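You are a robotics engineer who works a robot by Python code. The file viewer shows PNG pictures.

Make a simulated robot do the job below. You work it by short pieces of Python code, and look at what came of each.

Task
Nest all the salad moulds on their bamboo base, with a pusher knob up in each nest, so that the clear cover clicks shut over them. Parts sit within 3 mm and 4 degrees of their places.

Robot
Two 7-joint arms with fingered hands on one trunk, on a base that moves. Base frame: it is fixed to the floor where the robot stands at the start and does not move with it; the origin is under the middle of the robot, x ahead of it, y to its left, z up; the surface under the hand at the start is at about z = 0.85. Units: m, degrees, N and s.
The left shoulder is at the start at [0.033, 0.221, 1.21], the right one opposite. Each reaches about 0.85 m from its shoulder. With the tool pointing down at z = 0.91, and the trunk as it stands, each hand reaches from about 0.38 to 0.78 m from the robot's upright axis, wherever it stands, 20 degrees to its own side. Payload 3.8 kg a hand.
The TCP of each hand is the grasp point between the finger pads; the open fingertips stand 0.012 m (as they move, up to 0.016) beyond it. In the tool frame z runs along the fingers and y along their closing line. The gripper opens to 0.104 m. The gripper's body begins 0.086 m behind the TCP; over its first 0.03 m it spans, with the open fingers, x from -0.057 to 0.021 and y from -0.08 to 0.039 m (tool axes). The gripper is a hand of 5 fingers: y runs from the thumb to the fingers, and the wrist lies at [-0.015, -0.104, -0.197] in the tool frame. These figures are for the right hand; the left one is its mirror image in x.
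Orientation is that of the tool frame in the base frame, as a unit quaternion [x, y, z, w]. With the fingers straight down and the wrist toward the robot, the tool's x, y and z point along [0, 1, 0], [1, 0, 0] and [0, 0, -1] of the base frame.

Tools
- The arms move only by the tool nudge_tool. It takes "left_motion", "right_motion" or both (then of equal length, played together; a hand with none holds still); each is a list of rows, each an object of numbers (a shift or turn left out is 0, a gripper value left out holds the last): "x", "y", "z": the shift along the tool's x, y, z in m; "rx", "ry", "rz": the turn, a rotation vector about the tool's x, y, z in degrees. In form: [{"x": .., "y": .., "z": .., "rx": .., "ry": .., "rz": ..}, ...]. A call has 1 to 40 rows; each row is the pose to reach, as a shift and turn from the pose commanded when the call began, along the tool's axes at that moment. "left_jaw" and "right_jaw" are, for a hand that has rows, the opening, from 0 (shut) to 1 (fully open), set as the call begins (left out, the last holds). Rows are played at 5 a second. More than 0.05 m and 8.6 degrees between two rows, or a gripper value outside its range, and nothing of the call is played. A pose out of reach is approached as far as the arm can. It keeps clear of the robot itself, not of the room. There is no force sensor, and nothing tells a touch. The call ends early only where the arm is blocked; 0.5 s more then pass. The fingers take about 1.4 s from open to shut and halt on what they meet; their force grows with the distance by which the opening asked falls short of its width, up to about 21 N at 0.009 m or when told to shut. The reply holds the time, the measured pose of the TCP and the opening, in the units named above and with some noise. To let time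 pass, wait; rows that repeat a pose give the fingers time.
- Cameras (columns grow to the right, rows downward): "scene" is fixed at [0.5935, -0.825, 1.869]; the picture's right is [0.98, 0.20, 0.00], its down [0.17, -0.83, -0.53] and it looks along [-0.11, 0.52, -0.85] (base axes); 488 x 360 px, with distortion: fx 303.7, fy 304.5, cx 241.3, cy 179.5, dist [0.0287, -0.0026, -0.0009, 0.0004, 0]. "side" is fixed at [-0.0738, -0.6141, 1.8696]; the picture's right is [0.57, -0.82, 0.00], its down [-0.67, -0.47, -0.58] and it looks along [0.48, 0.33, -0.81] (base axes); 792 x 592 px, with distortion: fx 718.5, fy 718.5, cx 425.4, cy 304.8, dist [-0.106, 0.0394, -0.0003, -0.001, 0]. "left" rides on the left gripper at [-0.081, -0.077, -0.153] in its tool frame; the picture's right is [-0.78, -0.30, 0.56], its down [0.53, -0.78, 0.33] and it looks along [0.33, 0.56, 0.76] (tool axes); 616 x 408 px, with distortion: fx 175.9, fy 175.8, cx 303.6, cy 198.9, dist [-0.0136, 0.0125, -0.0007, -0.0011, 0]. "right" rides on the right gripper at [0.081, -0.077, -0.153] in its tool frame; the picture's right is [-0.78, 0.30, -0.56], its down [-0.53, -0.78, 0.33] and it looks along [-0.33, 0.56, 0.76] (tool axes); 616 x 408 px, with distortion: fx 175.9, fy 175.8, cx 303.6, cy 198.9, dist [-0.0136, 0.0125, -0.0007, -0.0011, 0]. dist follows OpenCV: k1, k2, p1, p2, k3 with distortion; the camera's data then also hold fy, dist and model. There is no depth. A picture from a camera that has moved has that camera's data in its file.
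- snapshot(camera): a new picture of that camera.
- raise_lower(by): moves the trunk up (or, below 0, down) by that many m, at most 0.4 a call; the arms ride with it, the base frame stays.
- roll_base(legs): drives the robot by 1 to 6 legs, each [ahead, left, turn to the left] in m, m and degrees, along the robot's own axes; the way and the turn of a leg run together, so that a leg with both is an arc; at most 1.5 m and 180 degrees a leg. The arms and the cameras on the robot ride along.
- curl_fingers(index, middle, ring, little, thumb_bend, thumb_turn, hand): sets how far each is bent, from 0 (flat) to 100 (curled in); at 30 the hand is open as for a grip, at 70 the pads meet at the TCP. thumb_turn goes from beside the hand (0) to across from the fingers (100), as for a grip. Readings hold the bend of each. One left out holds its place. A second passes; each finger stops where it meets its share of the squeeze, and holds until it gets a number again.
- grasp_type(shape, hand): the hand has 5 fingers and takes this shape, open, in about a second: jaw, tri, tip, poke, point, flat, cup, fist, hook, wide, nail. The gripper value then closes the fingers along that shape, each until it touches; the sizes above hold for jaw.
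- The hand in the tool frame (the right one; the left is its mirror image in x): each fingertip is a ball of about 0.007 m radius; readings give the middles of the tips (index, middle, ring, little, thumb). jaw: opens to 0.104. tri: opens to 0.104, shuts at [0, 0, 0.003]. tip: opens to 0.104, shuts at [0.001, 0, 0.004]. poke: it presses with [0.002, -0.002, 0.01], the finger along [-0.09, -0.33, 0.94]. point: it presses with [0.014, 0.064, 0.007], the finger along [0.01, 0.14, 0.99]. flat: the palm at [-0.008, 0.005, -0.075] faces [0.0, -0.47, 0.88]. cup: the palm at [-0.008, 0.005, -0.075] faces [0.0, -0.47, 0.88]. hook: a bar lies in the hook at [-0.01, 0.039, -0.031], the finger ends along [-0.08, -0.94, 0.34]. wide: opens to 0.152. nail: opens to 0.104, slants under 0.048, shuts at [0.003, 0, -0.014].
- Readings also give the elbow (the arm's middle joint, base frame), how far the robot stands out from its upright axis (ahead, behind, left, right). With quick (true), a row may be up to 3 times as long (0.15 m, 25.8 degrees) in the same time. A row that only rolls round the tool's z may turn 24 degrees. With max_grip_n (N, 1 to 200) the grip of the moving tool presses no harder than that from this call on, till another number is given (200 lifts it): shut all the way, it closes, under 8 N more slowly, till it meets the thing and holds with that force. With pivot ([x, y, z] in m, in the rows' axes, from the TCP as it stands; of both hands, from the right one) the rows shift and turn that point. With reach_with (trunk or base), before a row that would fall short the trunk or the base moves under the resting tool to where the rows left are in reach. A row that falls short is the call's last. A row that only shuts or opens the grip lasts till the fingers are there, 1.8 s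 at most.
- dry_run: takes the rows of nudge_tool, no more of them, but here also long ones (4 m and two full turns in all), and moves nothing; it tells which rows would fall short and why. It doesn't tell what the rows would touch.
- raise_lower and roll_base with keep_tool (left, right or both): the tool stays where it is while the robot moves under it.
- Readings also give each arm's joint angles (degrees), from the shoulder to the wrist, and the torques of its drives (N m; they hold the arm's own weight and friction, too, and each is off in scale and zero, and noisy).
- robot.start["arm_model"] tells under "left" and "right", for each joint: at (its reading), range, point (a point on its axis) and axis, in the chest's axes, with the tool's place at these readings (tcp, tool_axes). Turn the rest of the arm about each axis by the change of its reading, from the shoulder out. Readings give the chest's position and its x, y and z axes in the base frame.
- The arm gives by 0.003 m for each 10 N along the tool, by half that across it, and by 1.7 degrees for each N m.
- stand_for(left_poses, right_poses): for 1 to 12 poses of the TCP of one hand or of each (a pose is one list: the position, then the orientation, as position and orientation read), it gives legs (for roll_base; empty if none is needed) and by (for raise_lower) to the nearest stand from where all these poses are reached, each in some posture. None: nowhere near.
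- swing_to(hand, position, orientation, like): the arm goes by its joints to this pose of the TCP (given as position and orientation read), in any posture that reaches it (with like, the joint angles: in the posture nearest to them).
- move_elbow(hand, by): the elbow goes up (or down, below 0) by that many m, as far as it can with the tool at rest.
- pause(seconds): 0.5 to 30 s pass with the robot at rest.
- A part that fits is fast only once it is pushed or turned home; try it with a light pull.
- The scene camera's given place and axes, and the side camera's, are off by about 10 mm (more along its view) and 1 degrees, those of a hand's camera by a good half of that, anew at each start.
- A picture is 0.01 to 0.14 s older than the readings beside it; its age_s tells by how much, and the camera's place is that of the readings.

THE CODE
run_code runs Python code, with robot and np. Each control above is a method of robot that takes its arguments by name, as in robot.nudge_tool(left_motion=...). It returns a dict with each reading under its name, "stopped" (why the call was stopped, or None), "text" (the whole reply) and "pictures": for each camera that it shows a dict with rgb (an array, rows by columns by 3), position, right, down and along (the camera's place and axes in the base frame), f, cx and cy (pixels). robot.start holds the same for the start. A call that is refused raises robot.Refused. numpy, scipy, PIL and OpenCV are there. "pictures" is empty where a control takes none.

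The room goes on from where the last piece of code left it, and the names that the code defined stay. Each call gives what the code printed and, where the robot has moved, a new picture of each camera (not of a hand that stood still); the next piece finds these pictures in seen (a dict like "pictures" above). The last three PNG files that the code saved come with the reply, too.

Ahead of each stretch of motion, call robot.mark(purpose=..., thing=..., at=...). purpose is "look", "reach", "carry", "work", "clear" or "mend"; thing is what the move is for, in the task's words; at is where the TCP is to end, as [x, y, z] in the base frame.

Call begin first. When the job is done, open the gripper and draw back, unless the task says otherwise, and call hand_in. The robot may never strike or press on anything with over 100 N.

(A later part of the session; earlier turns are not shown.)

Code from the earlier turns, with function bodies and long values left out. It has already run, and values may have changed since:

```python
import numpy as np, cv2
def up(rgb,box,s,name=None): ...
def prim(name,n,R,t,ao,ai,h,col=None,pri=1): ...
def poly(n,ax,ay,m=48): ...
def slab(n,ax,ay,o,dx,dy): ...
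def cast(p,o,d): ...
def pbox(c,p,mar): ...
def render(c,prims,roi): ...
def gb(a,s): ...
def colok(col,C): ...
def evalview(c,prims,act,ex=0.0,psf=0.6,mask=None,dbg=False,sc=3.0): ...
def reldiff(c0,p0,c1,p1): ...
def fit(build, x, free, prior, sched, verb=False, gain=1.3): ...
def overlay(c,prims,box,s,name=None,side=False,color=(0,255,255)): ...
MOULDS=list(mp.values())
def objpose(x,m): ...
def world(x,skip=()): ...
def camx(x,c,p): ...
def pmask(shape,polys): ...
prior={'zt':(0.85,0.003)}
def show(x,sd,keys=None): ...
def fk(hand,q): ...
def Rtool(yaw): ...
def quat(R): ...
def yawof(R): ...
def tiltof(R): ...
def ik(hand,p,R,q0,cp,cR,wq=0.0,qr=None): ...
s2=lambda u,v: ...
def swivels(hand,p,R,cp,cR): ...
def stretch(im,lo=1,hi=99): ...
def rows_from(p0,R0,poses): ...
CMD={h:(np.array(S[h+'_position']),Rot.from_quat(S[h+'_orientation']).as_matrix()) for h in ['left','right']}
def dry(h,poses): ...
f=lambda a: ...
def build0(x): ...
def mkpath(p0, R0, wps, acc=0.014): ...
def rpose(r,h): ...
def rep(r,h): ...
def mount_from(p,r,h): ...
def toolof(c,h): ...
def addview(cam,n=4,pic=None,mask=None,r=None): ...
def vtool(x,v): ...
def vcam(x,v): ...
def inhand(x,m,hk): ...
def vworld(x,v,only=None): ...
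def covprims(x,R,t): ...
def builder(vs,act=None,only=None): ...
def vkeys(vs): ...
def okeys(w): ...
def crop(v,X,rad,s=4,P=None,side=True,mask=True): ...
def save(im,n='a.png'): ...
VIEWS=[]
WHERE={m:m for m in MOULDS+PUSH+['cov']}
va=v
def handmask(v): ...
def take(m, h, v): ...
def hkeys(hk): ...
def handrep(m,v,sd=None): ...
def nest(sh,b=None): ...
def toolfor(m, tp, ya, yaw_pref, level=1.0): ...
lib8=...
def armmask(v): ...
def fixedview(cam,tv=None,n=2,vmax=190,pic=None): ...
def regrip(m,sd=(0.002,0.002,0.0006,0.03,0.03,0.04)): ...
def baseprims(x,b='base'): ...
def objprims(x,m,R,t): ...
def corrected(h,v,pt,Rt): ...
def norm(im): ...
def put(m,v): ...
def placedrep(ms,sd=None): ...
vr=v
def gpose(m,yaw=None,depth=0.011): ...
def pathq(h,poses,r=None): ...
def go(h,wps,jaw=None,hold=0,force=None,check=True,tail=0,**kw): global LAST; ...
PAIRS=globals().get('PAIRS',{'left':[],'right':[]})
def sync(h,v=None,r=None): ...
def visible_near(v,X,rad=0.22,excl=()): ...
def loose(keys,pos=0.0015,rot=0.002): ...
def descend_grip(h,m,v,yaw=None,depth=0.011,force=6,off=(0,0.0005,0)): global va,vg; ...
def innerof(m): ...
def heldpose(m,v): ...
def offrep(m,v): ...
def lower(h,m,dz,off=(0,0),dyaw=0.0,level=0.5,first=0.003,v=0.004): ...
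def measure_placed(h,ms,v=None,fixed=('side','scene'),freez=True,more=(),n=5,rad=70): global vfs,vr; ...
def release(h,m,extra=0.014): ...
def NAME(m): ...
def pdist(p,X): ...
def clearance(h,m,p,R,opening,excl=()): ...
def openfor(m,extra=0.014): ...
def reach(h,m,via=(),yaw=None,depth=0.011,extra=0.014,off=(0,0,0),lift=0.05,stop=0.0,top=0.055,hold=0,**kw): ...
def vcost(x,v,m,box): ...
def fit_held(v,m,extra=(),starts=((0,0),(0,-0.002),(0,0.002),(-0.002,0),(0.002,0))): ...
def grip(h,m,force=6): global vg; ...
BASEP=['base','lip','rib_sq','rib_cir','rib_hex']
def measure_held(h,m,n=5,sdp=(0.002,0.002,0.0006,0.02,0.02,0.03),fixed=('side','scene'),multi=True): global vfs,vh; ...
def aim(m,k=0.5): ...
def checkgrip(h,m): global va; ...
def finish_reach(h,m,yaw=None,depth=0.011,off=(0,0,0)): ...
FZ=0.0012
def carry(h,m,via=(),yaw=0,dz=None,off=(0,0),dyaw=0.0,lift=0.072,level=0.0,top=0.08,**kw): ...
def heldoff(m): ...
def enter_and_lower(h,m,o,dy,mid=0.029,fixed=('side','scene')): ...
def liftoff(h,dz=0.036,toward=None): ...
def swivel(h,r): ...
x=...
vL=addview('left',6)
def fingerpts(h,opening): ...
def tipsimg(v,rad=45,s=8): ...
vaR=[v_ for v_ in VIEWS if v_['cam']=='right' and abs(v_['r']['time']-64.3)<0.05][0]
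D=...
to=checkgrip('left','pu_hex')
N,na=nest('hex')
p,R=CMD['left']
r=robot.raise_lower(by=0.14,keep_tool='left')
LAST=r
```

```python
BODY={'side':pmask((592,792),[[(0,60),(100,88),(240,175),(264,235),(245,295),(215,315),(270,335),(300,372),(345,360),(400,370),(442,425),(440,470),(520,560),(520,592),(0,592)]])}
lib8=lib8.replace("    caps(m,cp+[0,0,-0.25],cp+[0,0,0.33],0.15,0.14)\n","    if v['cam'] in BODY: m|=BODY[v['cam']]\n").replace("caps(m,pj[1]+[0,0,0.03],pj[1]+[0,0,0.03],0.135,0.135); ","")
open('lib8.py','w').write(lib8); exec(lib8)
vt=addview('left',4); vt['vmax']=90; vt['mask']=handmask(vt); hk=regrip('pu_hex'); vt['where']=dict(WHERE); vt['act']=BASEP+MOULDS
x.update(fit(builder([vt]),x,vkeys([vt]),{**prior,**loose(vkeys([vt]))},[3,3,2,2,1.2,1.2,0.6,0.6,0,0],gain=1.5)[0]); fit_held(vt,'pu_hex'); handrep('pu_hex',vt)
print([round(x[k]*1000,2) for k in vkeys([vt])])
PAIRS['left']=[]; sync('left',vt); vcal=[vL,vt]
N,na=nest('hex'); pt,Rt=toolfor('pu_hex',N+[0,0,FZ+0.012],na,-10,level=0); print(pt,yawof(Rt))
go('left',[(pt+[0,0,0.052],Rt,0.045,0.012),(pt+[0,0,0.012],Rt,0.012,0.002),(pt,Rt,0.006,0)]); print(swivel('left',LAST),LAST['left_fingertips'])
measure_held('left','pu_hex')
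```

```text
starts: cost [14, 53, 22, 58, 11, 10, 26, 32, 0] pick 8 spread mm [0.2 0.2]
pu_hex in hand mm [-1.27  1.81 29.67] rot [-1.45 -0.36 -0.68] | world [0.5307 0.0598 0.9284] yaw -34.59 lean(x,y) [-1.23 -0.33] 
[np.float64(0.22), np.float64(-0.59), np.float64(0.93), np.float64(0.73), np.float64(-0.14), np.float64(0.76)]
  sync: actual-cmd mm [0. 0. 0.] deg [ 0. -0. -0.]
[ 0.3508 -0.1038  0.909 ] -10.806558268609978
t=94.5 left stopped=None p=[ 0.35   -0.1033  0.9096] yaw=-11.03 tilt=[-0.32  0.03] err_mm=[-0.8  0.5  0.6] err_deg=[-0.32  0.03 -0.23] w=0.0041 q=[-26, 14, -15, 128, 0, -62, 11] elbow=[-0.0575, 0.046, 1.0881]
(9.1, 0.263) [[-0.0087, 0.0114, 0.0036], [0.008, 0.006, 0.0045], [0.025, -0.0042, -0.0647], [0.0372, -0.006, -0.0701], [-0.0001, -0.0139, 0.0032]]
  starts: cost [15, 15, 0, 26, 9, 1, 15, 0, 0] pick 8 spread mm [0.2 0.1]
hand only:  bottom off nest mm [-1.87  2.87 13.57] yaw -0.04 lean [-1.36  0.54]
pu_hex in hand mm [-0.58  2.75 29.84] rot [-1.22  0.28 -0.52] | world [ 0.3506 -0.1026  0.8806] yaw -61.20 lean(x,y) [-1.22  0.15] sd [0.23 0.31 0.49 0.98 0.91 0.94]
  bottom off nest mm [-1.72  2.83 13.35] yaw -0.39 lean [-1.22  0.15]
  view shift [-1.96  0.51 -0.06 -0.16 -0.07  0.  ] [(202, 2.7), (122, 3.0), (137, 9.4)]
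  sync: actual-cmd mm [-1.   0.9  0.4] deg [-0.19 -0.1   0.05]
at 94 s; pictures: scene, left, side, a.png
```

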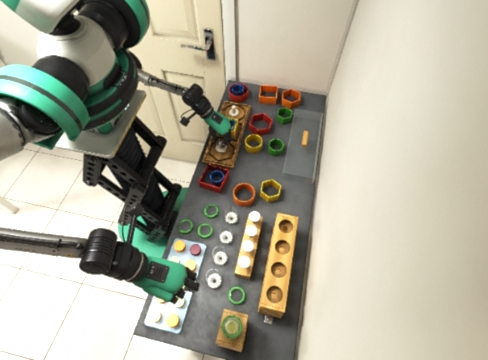

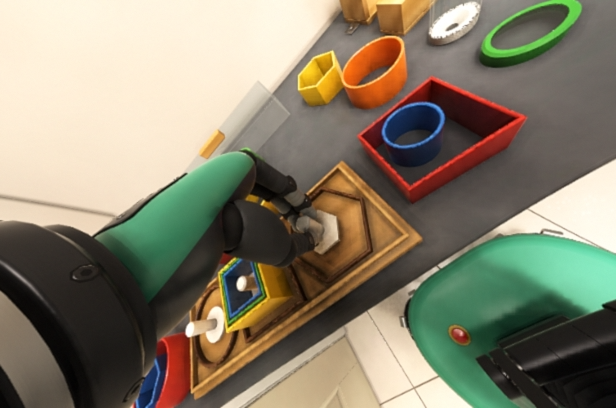

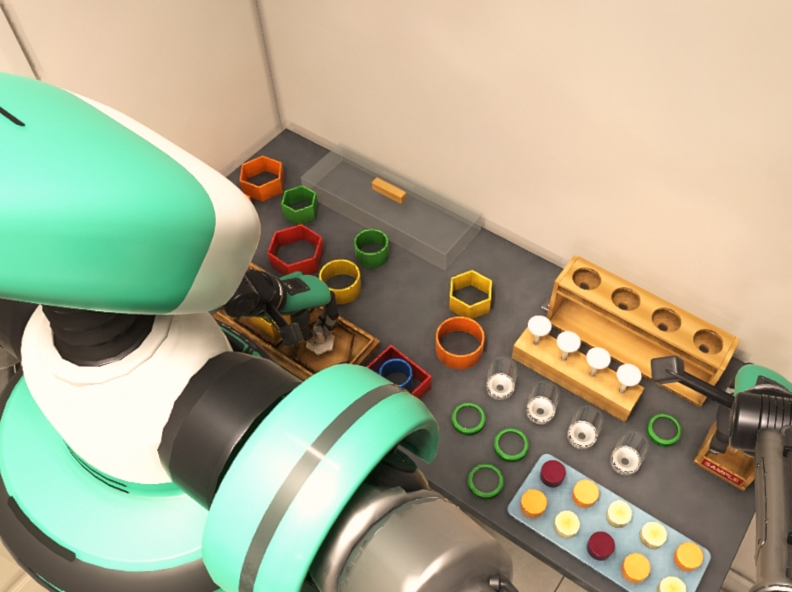

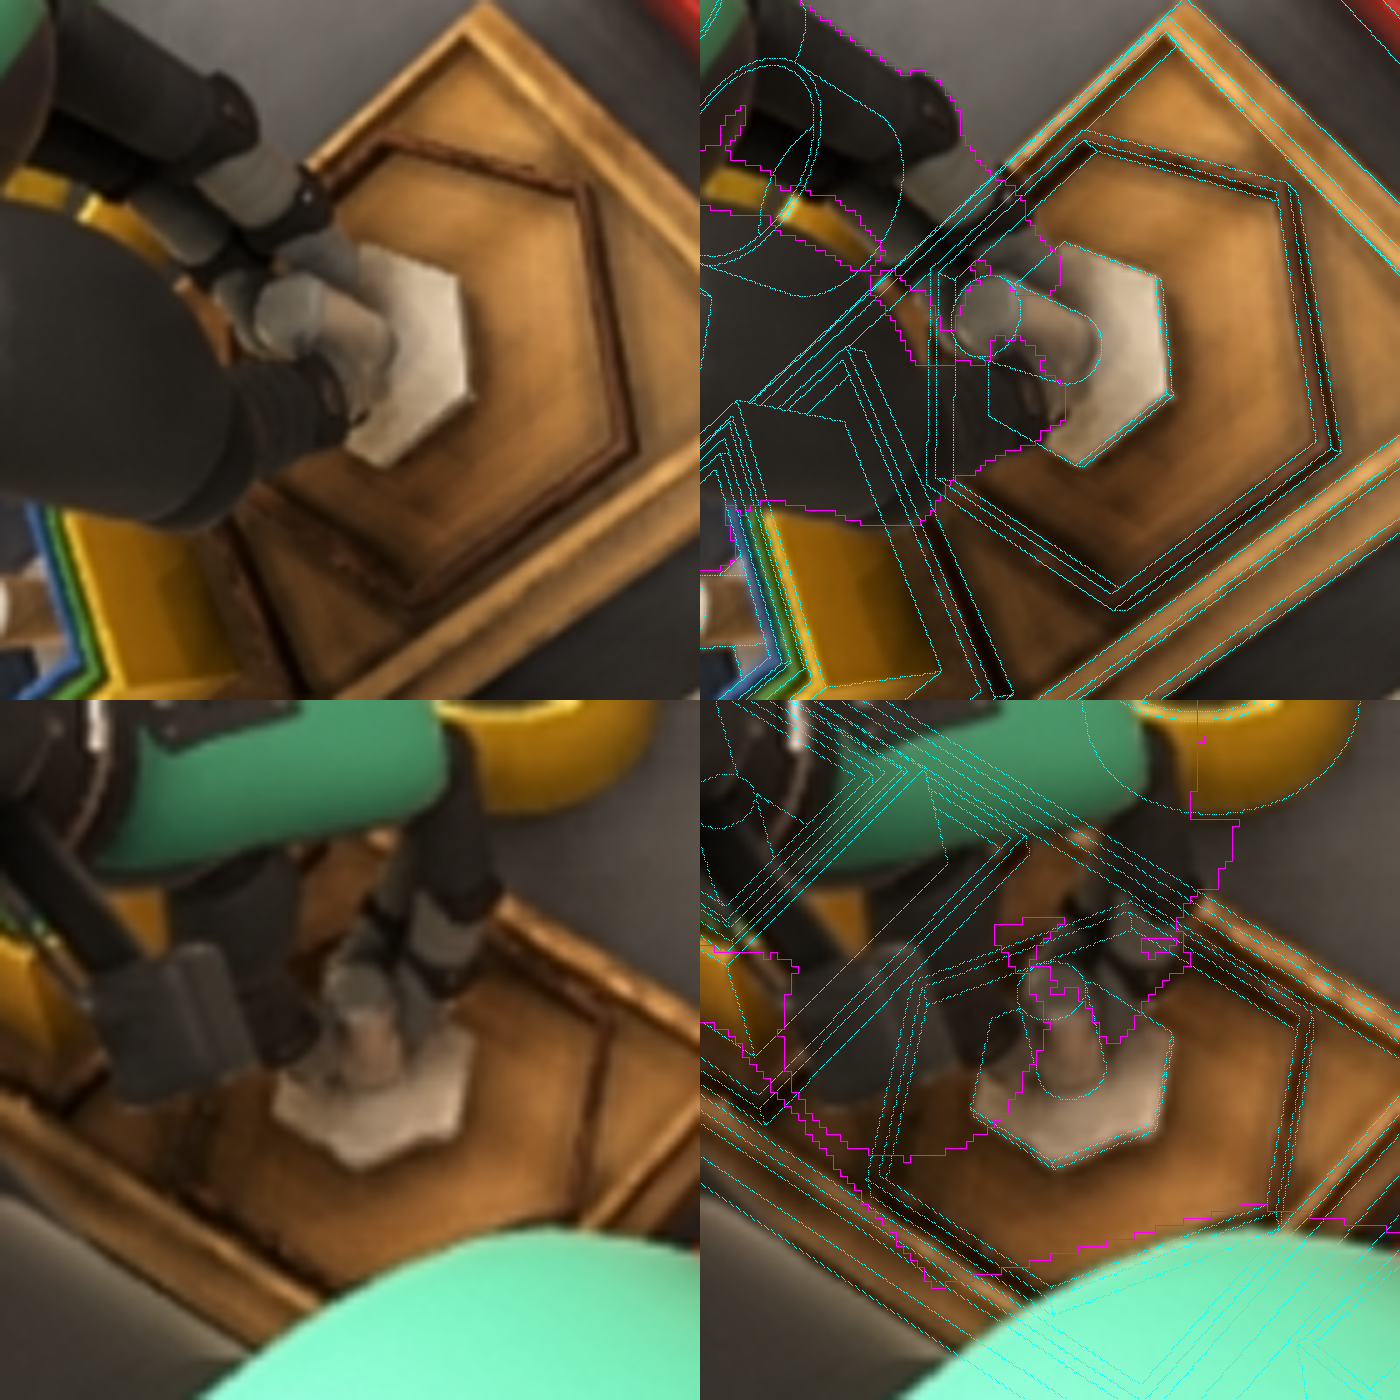

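```python
lower('left','pu_hex',0.0,level=0.6,first=0.005,v=0.003)
measure_held('left','pu_hex',sdp=(0.001,0.001,0.0006,0.02,0.02,0.01),multi=False)
```

```text
move mm [  2.09  -2.89 -13.32] deg [0.09 0.73 0.39]
t=96.0 left stopped=None p=[ 0.3529 -0.105   0.8977] yaw=-10.55 tilt=[0.22 0.63] err_mm=[1.8 0.1 1. ] err_deg=[ 0.35 -0.13  0.15] w=0.0041 q=[-25, 13, -16, 125, -2, -62, 11] elbow=[-0.0506, 0.039, 1.0825]
hand only:  bottom off nest mm [ 1.34 -1.17  0.31] yaw 0.26 lean [-1.08 -0.05]
pu_hex in hand mm [-0.92  3.12 29.69] rot [-1.71  0.11 -0.65] | world [ 0.3537 -0.1066  0.8676] yaw -60.55 lean(x,y) [-1.07 -0.  ] sd [0.21 0.27 0.5  0.77 0.89 0.49]
  bottom off nest mm [ 1.33 -1.19  0.36] yaw 0.27 lean [-1.07 -0.  ]
  view shift [-3.38  2.45  0.49 -0.08 -0.2  -0.03] [(178, 2.8), (60, 3.0), (83, 9.7)]
  sync: actual-cmd mm [-0.1  0.   0.5] deg [ 0.1  -0.18  0.13]
at 96 s; pictures: scene, left, side, a.png
```

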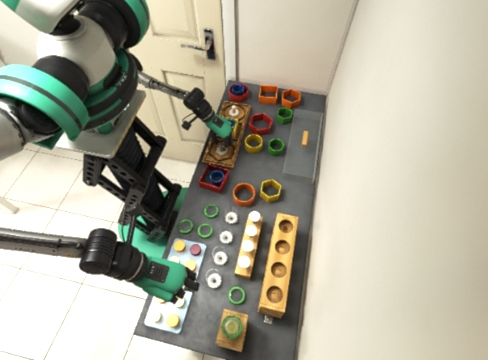

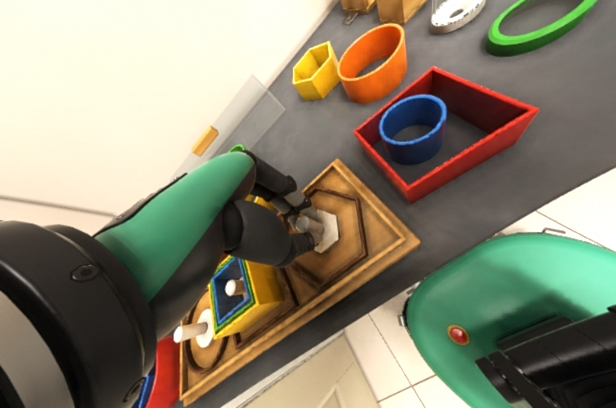

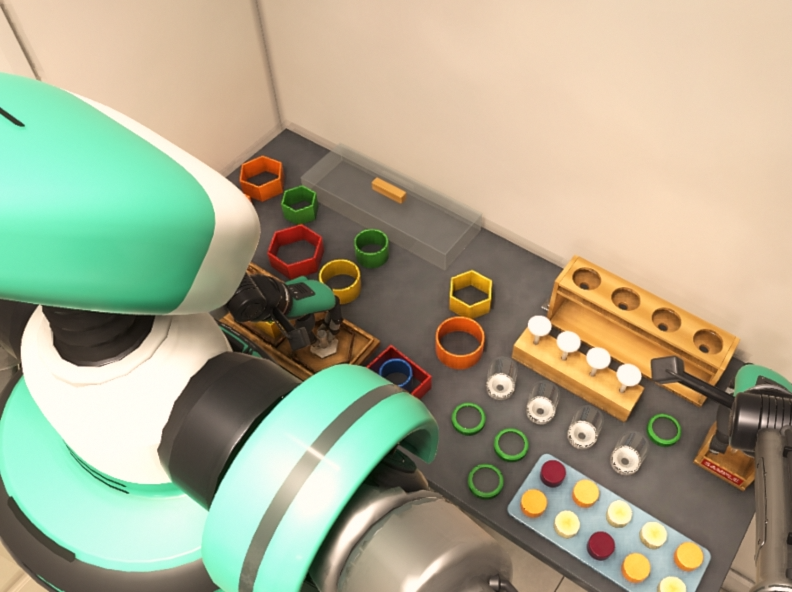

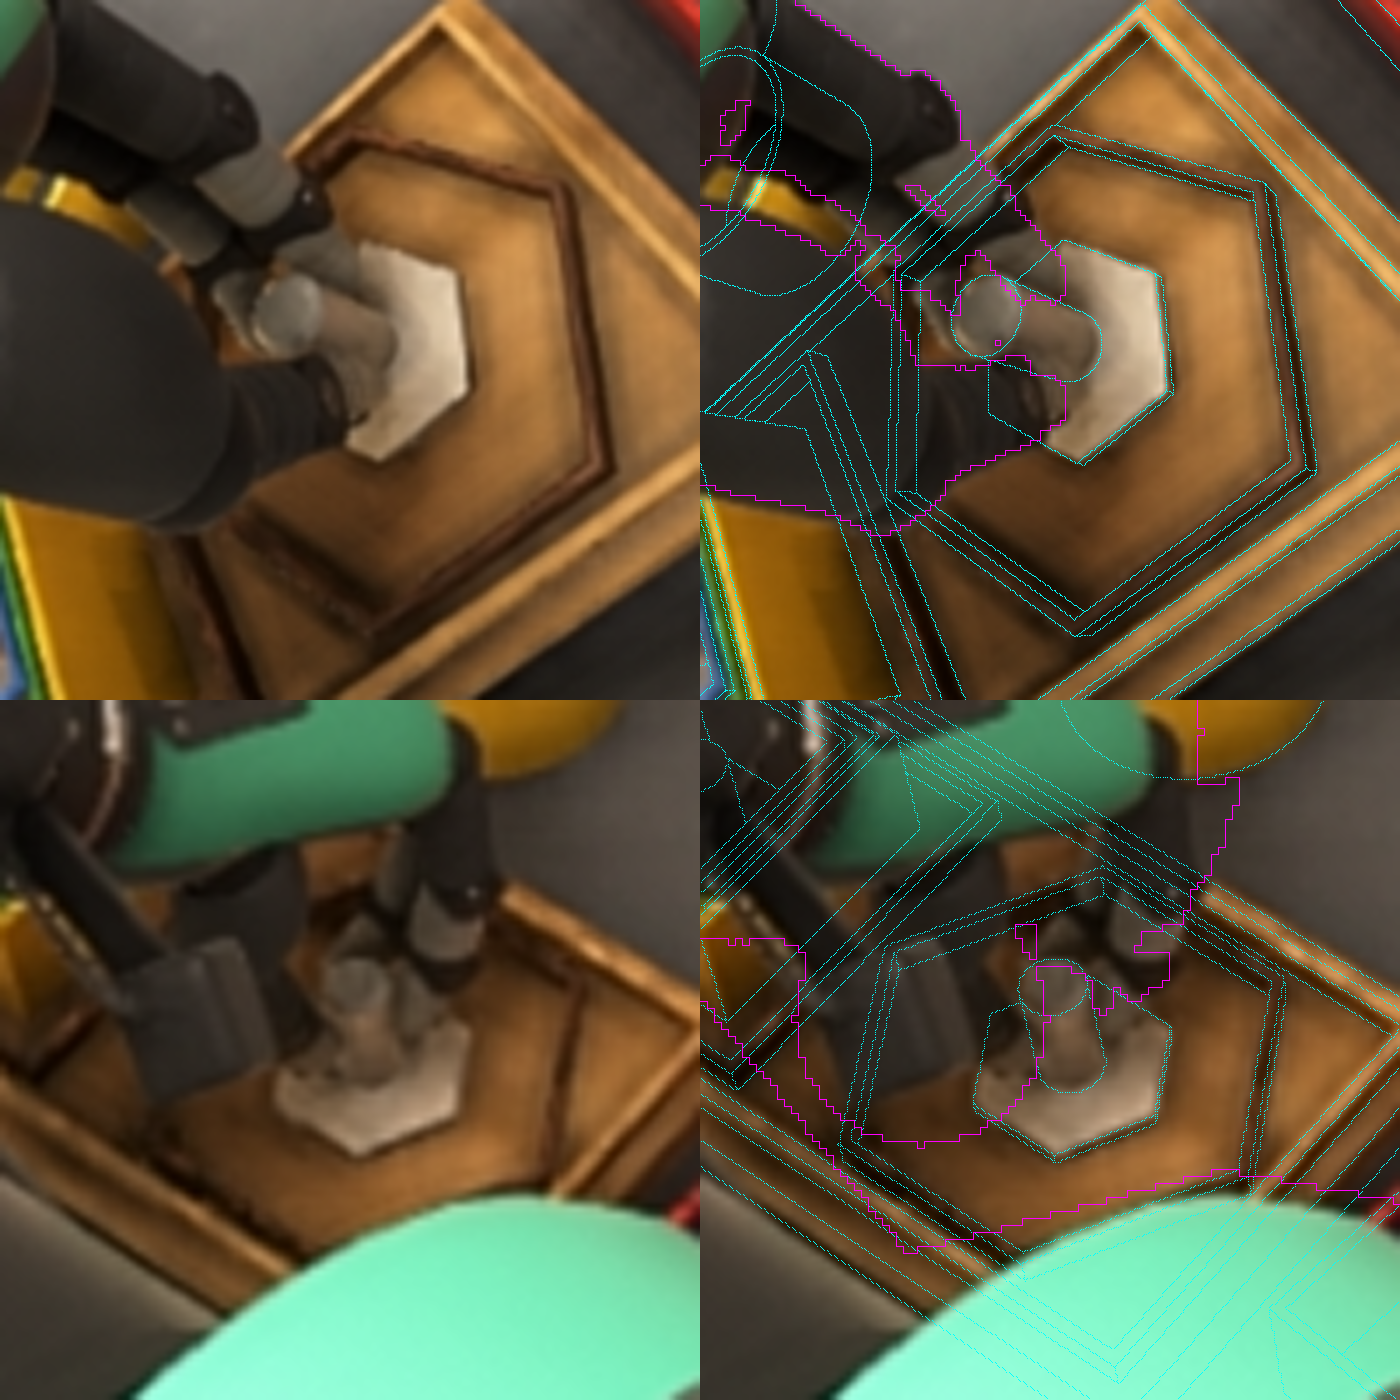

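```python
p,R=CMD['left']; d=np.array([-0.0011,0.0010,0])
go('left',[(p+d*0.8+[0,0,0.0008],R,0.002,0),(p+d+[0,0,-0.0005],R,0.002,0)])
measure_held('left','pu_hex',sdp=(0.001,0.001,0.0006,0.02,0.02,0.01),multi=False)
d=heldoff('pu_hex')
if np.hypot(*d[:2])<0.0011 and d[2]<0.0015:
    release('left','pu_hex'); measure_placed('left',['pu_hex']); sync('left',vr); vprev=vr
```

```text
t=96.9 left stopped=None p=[ 0.352  -0.1054  0.8963] yaw=-10.55 tilt=[0.13 0.56] err_mm=[ 2.  -1.3 -0.1] err_deg=[ 0.24 -0.14  0.1 ] w=0.007 q=[-25, 14, -16, 125, -2, -61, 11] elbow=[-0.0571, 0.0427, 1.0835]
hand only:  bottom off nest mm [ 0.32 -0.72 -0.19] yaw 0.46 lean [-1.42 -0.1 ]
pu_hex in hand mm [-1.31  3.68 29.52] rot [-2.01  0.2  -0.91] | world [ 0.3526 -0.1062  0.8672] yaw -60.31 lean(x,y) [-1.4   0.01] sd [0.21 0.28 0.5  0.88 0.88 0.49]
  bottom off nest mm [ 0.3  -0.79 -0.09] yaw 0.50 lean [-1.4   0.01]
  view shift [-2.11  0.96  0.31 -0.16 -0.19 -0.01] [(197, 2.8), (68, 2.7), (65, 7.1)]
  sync: actual-cmd mm [-0.4 -0.   0.3] deg [ 0.05 -0.16  0.1 ]
t=98.8 left stopped=None p=[ 0.3509 -0.1037  0.8964] yaw=-10.55 tilt=[0.22 0.63] err_mm=[ 1.   0.5 -0. ] err_deg=[ 0.32 -0.03  0.08] w=0.034 q=[-25, 14, -16, 125, -2, -61, 11] elbow=[-0.0571, 0.0427, 1.0835]
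  pu_hex off mm (-0.48, -0.33) z 1.11 yaw 2.34 sd [0.34 0.17 0.64]
   [[(219, 2.9)], [(79, 2.4)], [(46, 9.8)]]
  sync: actual-cmd mm [-0.3  0.2 -0.4] deg [ 0.08 -0.11  0.08]
at 99 s; pictures: scene, left, side, a.png, b.png
```

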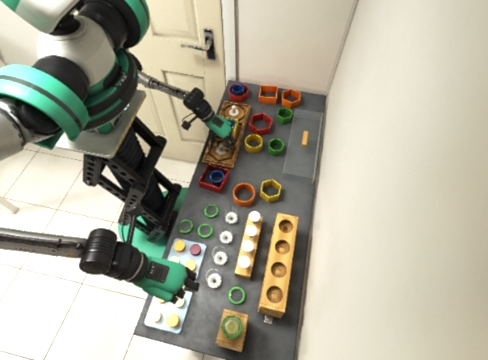

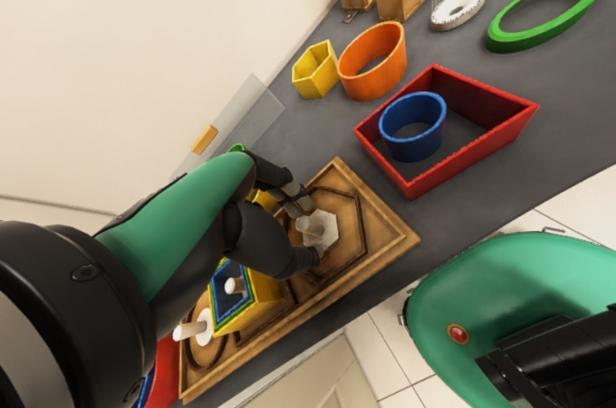

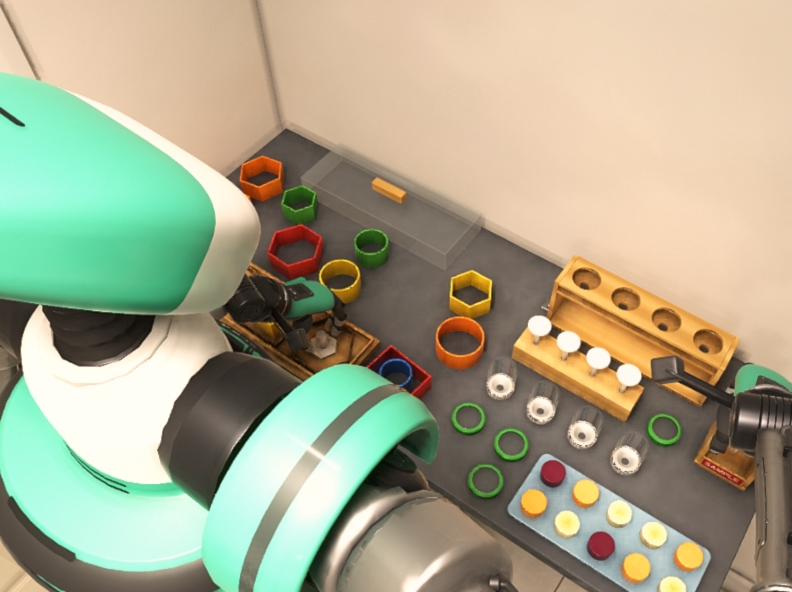

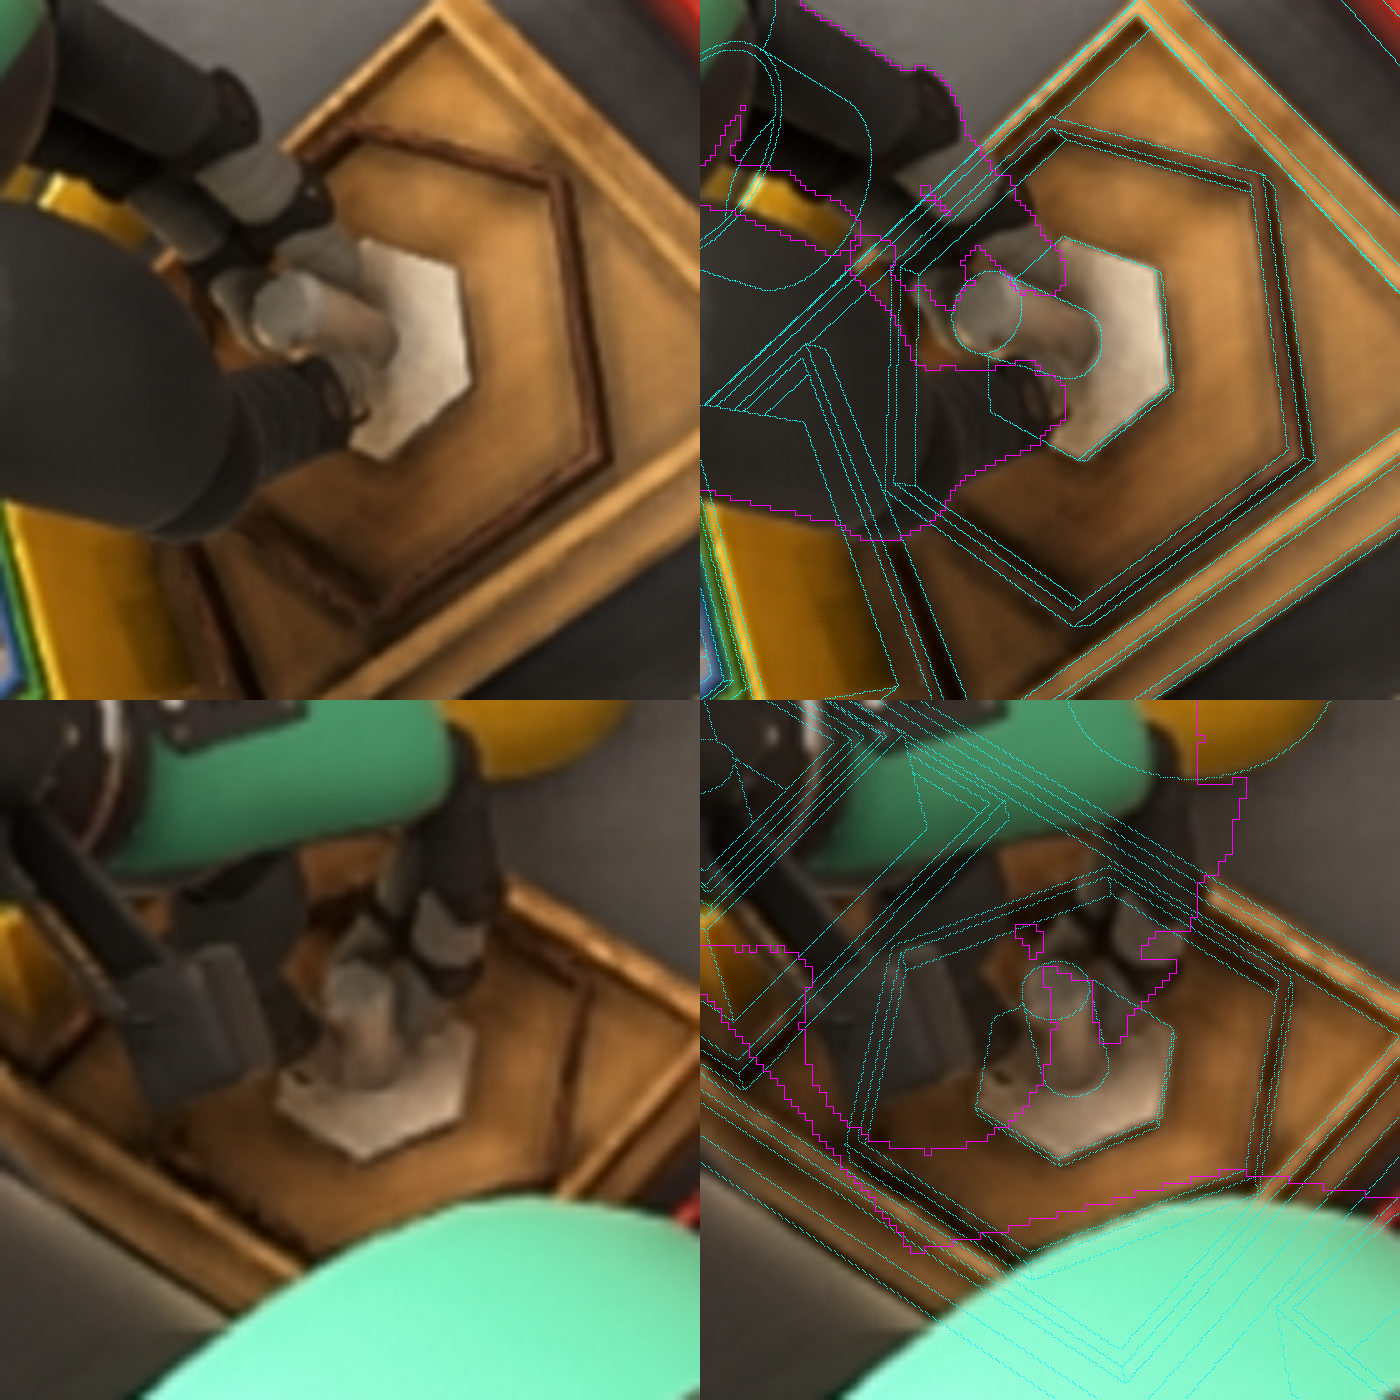

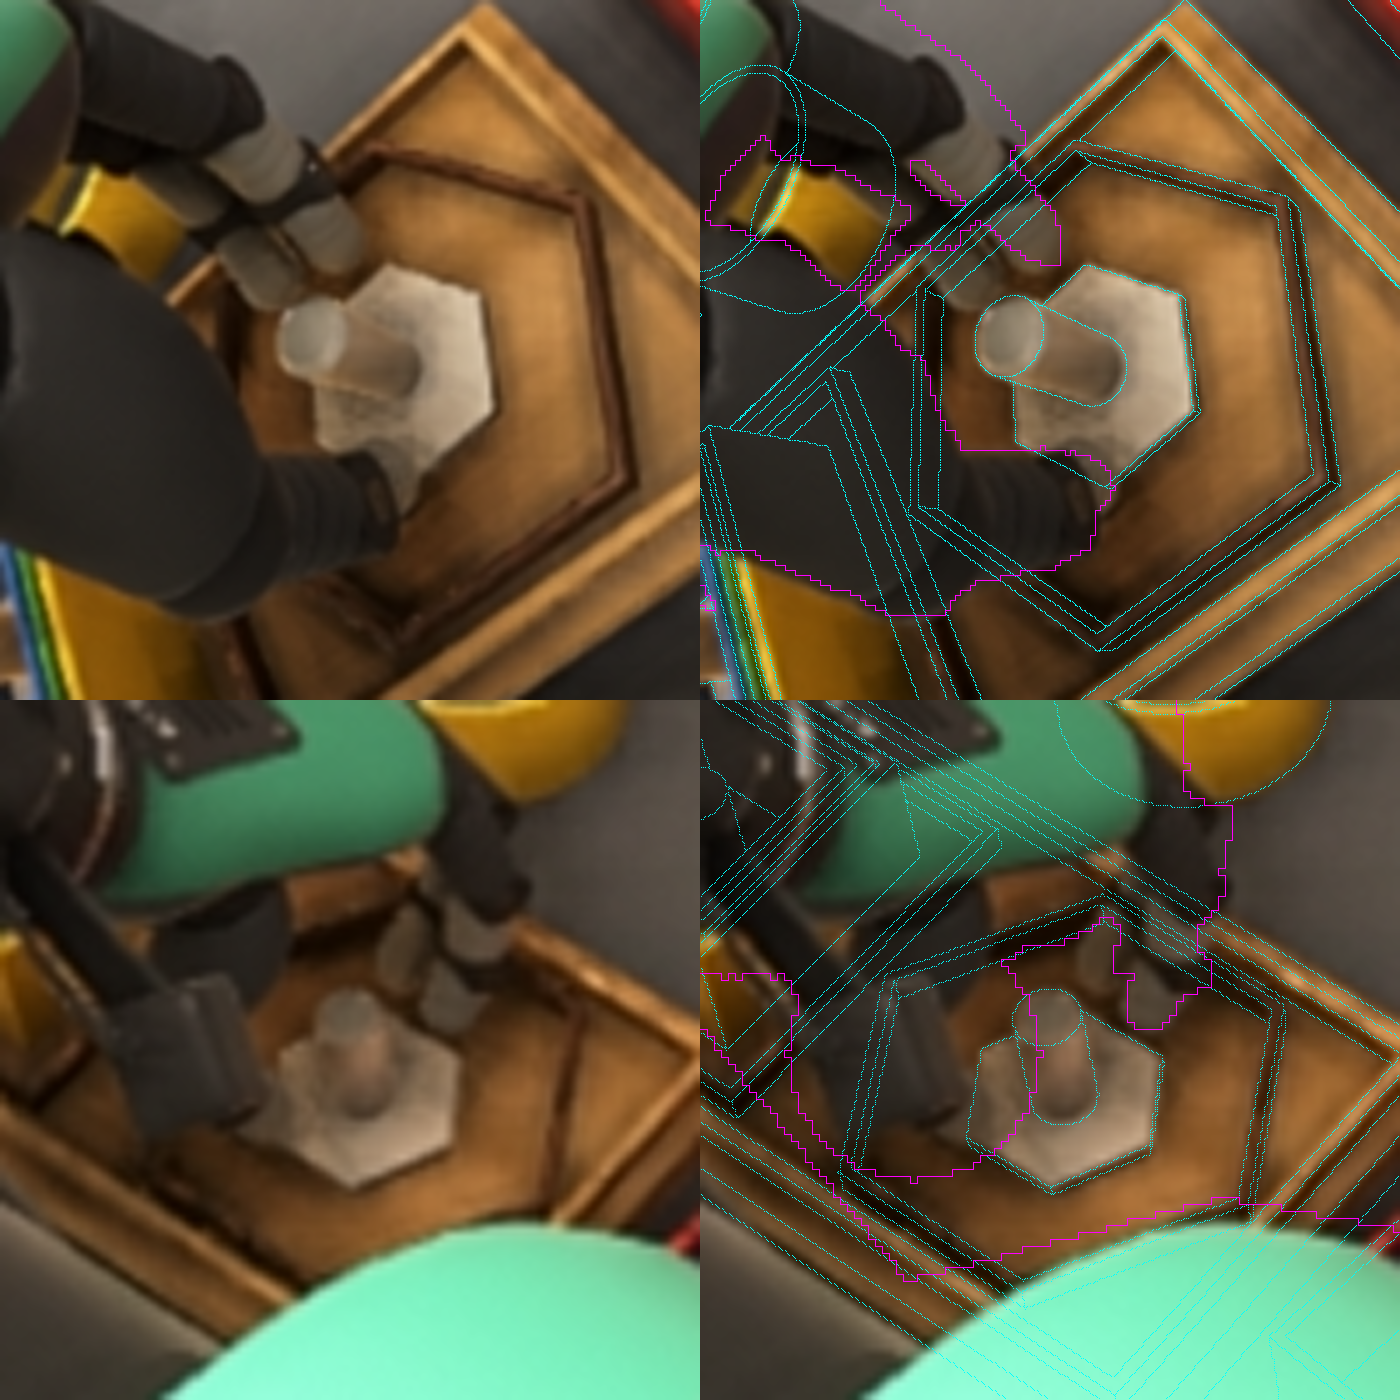

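```python
import inspect
from PIL import Image
for m in ['ora_sq','ora_hex','red_hex','gre_hex','red_cir','blu_hex']:
    print(m,{k:round(float(v),4) for k,v in x.items() if k.startswith(m+'.')})
m='ora_sq'
for yaw in [6.3,6.3-90,6.3+90]:
    p,R=gpose(m,yaw)
    print(yaw,p,clearance('left',m,p,R,openfor(m,0.014)),openfor(m,0.014))
for c in ['side','scene','left']:
    r=robot.snapshot(camera=c)
    Image.fromarray(r['pictures'][c]['rgb']).save(f'{c}.png')
print(r['text'][:1500])
```

```text
ora_sq {'ora_sq.x': 0.4841, 'ora_sq.y': 0.2516, 'ora_sq.a': 0.106, 'ora_sq.z': 0.0}
ora_hex {'ora_hex.x': 0.5902, 'ora_hex.y': 0.2456, 'ora_hex.a': 0.1347, 'ora_hex.z': 0.0}
red_hex {'red_hex.x': 0.4823, 'red_hex.y': 0.064, 'red_hex.a': -0.0688, 'red_hex.z': 0.0}
gre_hex {'gre_hex.x': 0.5755, 'gre_hex.y': 0.1343, 'gre_hex.a': 0.0045, 'gre_hex.z': 0.0}
red_cir {'red_cir.x': 0.3476, 'red_cir.y': 0.2334, 'red_cir.a': 0.0, 'red_cir.z': 0.0}
blu_hex {'blu_hex.x': 0.3421, 'blu_hex.y': 0.2414, 'blu_hex.a': 0.0796, 'blu_hex.z': 0.0}
6.3 [0.4841 0.2516 0.8817] [(-2.2, 'ora_hex'), (22.6, 'red_cir'), (44.8, 'blu_hex')] 0.09295524234326911
-83.7 [0.4841 0.2516 0.8817] [(51.7, 'ora_hex'), (52.9, 'gre_hex'), (61.1, 'base')] 0.09295524234326911
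96.3 [0.4841 0.2516 0.8817] [(56.4, 'gre_hex'), (58.6, 'ora_hex'), (65.6, 'red_hex')] 0.09295524234326911
taken
at 99 s; pictures: side.png, scene.png, left.png
```

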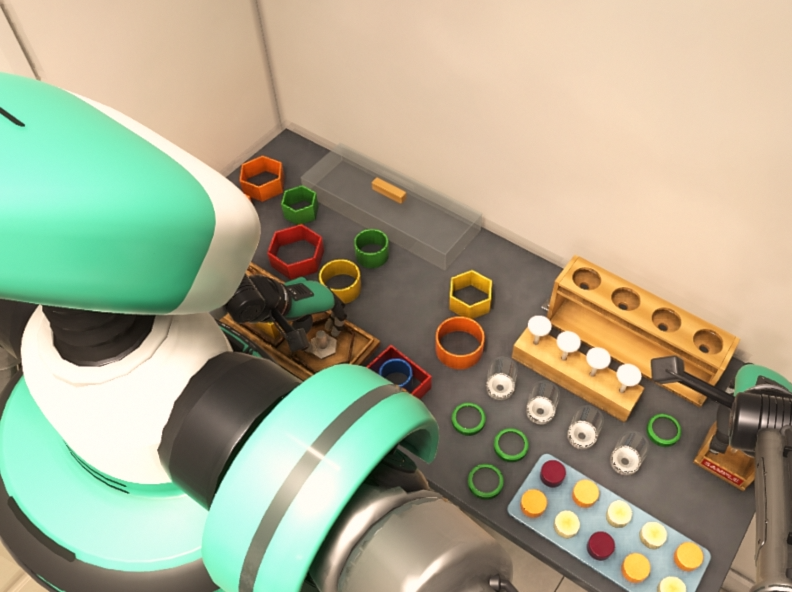

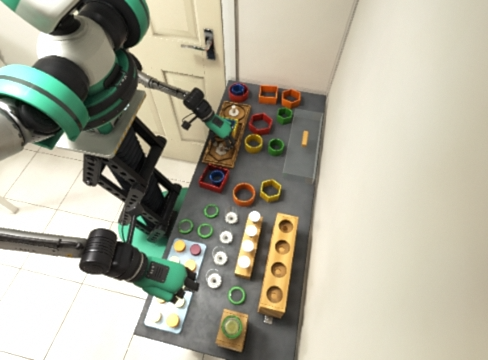

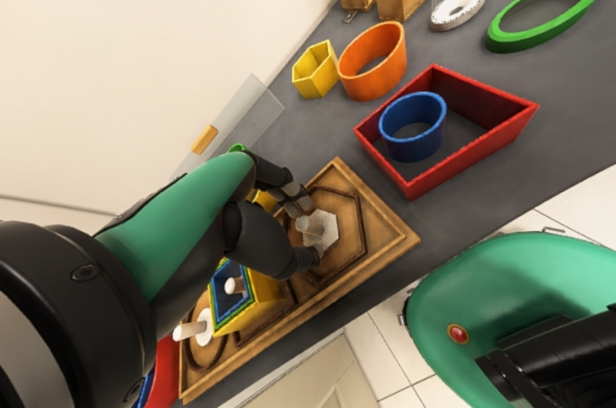

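```python
import dis,io
fs=[n for n,f in globals().items() if inspect.isfunction(f)]
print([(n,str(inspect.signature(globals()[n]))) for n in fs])
def short(f):
    out=[]
    for i in dis.get_instructions(f):
        if i.opname in('RESUME','PUSH_NULL','PRECALL','CACHE','POP_TOP','NOP','KW_NAMES'): 
            if i.opname=='KW_NAMES': out.append('kw'+str(f.__code__.co_consts[i.arg]))
            continue
        if i.starts_line and i.starts_line is not False: out.append('\n')
        if i.opname.startswith('LOAD'): out.append(str(i.argrepr).replace('NULL + ','').replace('NULL|self + ','.'))
        elif i.opname.startswith('STORE'): out.append('->'+str(i.argrepr))
        else: out.append(f'<{i.opname.replace("BINARY_","B_").replace("BUILD_","")} {i.argrepr or (i.arg if i.arg is not None else "")}>')
    return ' '.join(out)
for n in ['go','reach','carry']:
    print('=====',n); print(short(globals()[n]))
```

```text
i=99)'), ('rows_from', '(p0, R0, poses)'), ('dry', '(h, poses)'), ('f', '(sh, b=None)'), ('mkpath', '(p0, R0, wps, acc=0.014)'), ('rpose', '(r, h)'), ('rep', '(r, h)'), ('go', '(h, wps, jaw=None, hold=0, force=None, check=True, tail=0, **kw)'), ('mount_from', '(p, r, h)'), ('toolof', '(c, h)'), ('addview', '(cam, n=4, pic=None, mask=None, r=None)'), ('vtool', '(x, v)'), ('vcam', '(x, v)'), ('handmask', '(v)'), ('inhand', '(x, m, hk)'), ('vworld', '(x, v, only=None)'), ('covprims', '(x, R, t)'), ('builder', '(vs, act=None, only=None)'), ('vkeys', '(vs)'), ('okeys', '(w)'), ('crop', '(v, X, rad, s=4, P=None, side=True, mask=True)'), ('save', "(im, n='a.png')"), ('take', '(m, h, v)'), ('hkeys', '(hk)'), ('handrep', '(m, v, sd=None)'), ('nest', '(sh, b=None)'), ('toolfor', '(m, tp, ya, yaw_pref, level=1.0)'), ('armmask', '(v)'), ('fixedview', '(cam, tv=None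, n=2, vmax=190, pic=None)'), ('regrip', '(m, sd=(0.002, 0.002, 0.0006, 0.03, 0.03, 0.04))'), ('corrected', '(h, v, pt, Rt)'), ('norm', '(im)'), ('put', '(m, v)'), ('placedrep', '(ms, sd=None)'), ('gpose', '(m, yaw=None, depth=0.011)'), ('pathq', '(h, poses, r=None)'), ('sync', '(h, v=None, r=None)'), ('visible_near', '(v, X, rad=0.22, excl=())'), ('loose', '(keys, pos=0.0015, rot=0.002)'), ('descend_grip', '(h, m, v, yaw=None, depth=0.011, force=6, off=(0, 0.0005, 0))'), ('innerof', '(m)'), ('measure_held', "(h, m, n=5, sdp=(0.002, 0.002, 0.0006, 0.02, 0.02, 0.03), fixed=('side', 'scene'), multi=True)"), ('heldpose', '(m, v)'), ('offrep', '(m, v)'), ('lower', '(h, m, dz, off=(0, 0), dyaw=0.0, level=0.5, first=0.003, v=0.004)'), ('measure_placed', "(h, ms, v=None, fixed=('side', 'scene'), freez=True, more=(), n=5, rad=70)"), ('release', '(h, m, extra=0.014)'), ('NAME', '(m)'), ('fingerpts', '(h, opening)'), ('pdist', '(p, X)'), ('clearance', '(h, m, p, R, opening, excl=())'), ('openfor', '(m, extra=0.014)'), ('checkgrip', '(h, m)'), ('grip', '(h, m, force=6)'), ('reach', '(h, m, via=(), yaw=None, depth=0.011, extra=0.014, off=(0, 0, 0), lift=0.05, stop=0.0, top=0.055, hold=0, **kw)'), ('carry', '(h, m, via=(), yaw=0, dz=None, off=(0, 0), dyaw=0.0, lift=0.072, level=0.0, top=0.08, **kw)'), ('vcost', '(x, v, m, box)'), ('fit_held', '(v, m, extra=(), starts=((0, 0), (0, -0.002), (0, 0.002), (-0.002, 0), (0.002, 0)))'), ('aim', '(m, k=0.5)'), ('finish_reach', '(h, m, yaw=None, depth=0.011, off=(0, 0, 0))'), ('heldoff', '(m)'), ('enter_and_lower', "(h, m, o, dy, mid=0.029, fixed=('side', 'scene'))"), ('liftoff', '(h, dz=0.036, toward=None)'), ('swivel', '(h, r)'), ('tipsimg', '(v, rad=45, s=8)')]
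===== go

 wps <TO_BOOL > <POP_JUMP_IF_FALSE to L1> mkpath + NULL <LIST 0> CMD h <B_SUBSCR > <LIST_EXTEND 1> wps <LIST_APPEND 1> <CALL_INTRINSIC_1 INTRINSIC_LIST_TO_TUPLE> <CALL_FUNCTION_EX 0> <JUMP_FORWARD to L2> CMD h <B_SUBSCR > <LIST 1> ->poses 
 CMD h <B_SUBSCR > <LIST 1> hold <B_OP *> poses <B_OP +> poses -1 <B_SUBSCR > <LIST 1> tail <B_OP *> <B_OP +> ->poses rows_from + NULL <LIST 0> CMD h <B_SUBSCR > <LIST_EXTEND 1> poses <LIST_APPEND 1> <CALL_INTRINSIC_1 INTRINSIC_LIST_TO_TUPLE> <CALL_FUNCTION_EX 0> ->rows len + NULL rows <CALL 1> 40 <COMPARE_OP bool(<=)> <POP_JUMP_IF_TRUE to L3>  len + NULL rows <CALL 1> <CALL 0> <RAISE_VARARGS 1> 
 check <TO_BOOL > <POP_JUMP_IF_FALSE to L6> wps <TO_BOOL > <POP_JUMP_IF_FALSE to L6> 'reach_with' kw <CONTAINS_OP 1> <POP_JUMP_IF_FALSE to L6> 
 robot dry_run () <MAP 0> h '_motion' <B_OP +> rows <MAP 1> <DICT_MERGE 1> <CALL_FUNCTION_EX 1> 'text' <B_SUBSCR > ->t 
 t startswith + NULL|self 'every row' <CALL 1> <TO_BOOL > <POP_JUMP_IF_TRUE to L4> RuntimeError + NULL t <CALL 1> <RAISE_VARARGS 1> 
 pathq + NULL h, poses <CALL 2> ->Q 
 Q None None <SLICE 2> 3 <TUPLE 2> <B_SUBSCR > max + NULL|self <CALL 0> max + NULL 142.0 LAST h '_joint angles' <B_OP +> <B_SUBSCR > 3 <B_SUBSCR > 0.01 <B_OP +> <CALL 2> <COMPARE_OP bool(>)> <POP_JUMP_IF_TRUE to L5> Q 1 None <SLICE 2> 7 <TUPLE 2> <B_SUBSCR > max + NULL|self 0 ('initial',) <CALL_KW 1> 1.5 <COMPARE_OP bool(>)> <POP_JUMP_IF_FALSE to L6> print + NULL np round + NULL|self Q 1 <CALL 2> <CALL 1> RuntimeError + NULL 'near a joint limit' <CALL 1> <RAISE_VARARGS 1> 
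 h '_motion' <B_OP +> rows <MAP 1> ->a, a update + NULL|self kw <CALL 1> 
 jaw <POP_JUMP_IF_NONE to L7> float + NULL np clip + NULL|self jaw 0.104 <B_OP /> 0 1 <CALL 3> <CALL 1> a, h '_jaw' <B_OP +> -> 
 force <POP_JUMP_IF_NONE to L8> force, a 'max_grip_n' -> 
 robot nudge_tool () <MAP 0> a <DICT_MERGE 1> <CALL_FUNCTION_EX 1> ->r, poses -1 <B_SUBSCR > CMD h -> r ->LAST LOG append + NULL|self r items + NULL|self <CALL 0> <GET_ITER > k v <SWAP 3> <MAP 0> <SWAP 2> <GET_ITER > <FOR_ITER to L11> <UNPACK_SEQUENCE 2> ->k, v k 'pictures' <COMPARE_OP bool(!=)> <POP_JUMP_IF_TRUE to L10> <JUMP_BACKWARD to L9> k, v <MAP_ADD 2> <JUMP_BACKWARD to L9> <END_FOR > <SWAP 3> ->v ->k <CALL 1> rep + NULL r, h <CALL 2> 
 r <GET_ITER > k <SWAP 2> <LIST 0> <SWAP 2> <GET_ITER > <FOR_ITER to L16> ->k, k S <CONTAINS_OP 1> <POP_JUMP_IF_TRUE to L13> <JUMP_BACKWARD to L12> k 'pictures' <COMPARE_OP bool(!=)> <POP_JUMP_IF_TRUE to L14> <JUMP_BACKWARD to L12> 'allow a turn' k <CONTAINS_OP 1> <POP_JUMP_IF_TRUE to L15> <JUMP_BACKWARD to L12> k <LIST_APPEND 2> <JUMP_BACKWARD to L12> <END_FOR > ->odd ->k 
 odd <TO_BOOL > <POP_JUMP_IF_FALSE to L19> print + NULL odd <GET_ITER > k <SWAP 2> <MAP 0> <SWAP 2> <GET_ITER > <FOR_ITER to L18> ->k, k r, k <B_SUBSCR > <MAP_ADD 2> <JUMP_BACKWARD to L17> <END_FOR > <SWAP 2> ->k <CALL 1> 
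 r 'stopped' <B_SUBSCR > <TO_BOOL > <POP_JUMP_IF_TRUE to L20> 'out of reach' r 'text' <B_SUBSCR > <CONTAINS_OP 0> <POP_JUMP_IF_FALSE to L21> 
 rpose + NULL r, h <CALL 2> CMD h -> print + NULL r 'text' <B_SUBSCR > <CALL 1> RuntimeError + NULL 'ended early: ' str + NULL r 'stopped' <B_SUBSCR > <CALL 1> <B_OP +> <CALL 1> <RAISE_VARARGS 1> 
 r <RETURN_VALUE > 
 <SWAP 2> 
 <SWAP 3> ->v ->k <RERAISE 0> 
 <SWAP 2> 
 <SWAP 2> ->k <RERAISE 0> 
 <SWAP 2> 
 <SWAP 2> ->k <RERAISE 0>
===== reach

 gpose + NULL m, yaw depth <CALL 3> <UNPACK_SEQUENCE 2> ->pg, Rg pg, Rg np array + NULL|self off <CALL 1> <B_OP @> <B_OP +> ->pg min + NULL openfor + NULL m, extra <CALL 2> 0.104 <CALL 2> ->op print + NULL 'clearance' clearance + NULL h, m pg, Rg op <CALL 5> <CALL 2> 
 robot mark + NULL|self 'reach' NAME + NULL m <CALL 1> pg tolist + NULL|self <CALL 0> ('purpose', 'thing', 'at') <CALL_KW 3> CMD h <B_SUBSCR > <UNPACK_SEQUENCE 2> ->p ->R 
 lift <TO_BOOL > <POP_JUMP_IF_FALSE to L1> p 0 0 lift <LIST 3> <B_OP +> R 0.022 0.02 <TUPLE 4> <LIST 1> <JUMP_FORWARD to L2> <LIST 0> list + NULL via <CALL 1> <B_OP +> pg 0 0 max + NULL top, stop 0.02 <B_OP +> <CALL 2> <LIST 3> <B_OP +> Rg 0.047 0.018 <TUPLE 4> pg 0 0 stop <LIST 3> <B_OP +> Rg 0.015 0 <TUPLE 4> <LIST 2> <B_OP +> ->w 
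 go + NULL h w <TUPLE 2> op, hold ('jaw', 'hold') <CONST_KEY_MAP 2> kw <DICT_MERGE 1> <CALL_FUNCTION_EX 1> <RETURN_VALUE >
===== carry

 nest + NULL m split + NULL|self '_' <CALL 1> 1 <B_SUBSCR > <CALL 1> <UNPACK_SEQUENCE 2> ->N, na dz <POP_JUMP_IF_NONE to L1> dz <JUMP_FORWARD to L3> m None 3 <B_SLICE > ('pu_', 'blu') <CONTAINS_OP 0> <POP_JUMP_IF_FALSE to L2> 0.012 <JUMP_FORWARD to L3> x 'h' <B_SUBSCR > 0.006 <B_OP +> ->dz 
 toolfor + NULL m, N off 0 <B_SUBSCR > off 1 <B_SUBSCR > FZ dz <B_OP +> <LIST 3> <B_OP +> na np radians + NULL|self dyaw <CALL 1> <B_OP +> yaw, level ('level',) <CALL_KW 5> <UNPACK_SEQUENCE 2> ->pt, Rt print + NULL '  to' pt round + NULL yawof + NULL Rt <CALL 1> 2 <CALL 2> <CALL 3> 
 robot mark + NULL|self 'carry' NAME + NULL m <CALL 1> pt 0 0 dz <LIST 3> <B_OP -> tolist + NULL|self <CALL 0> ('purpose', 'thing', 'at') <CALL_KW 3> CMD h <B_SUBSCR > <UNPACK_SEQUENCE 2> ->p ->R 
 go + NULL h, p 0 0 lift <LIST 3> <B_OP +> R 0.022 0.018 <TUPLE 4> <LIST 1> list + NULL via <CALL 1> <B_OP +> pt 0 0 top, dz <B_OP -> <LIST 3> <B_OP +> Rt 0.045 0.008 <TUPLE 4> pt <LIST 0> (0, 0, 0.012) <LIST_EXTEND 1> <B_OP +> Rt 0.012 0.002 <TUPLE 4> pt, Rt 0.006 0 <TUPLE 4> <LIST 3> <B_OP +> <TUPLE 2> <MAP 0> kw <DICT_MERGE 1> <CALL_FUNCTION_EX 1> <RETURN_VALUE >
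at 99 s; pictures: none, as the robot has not moved
```

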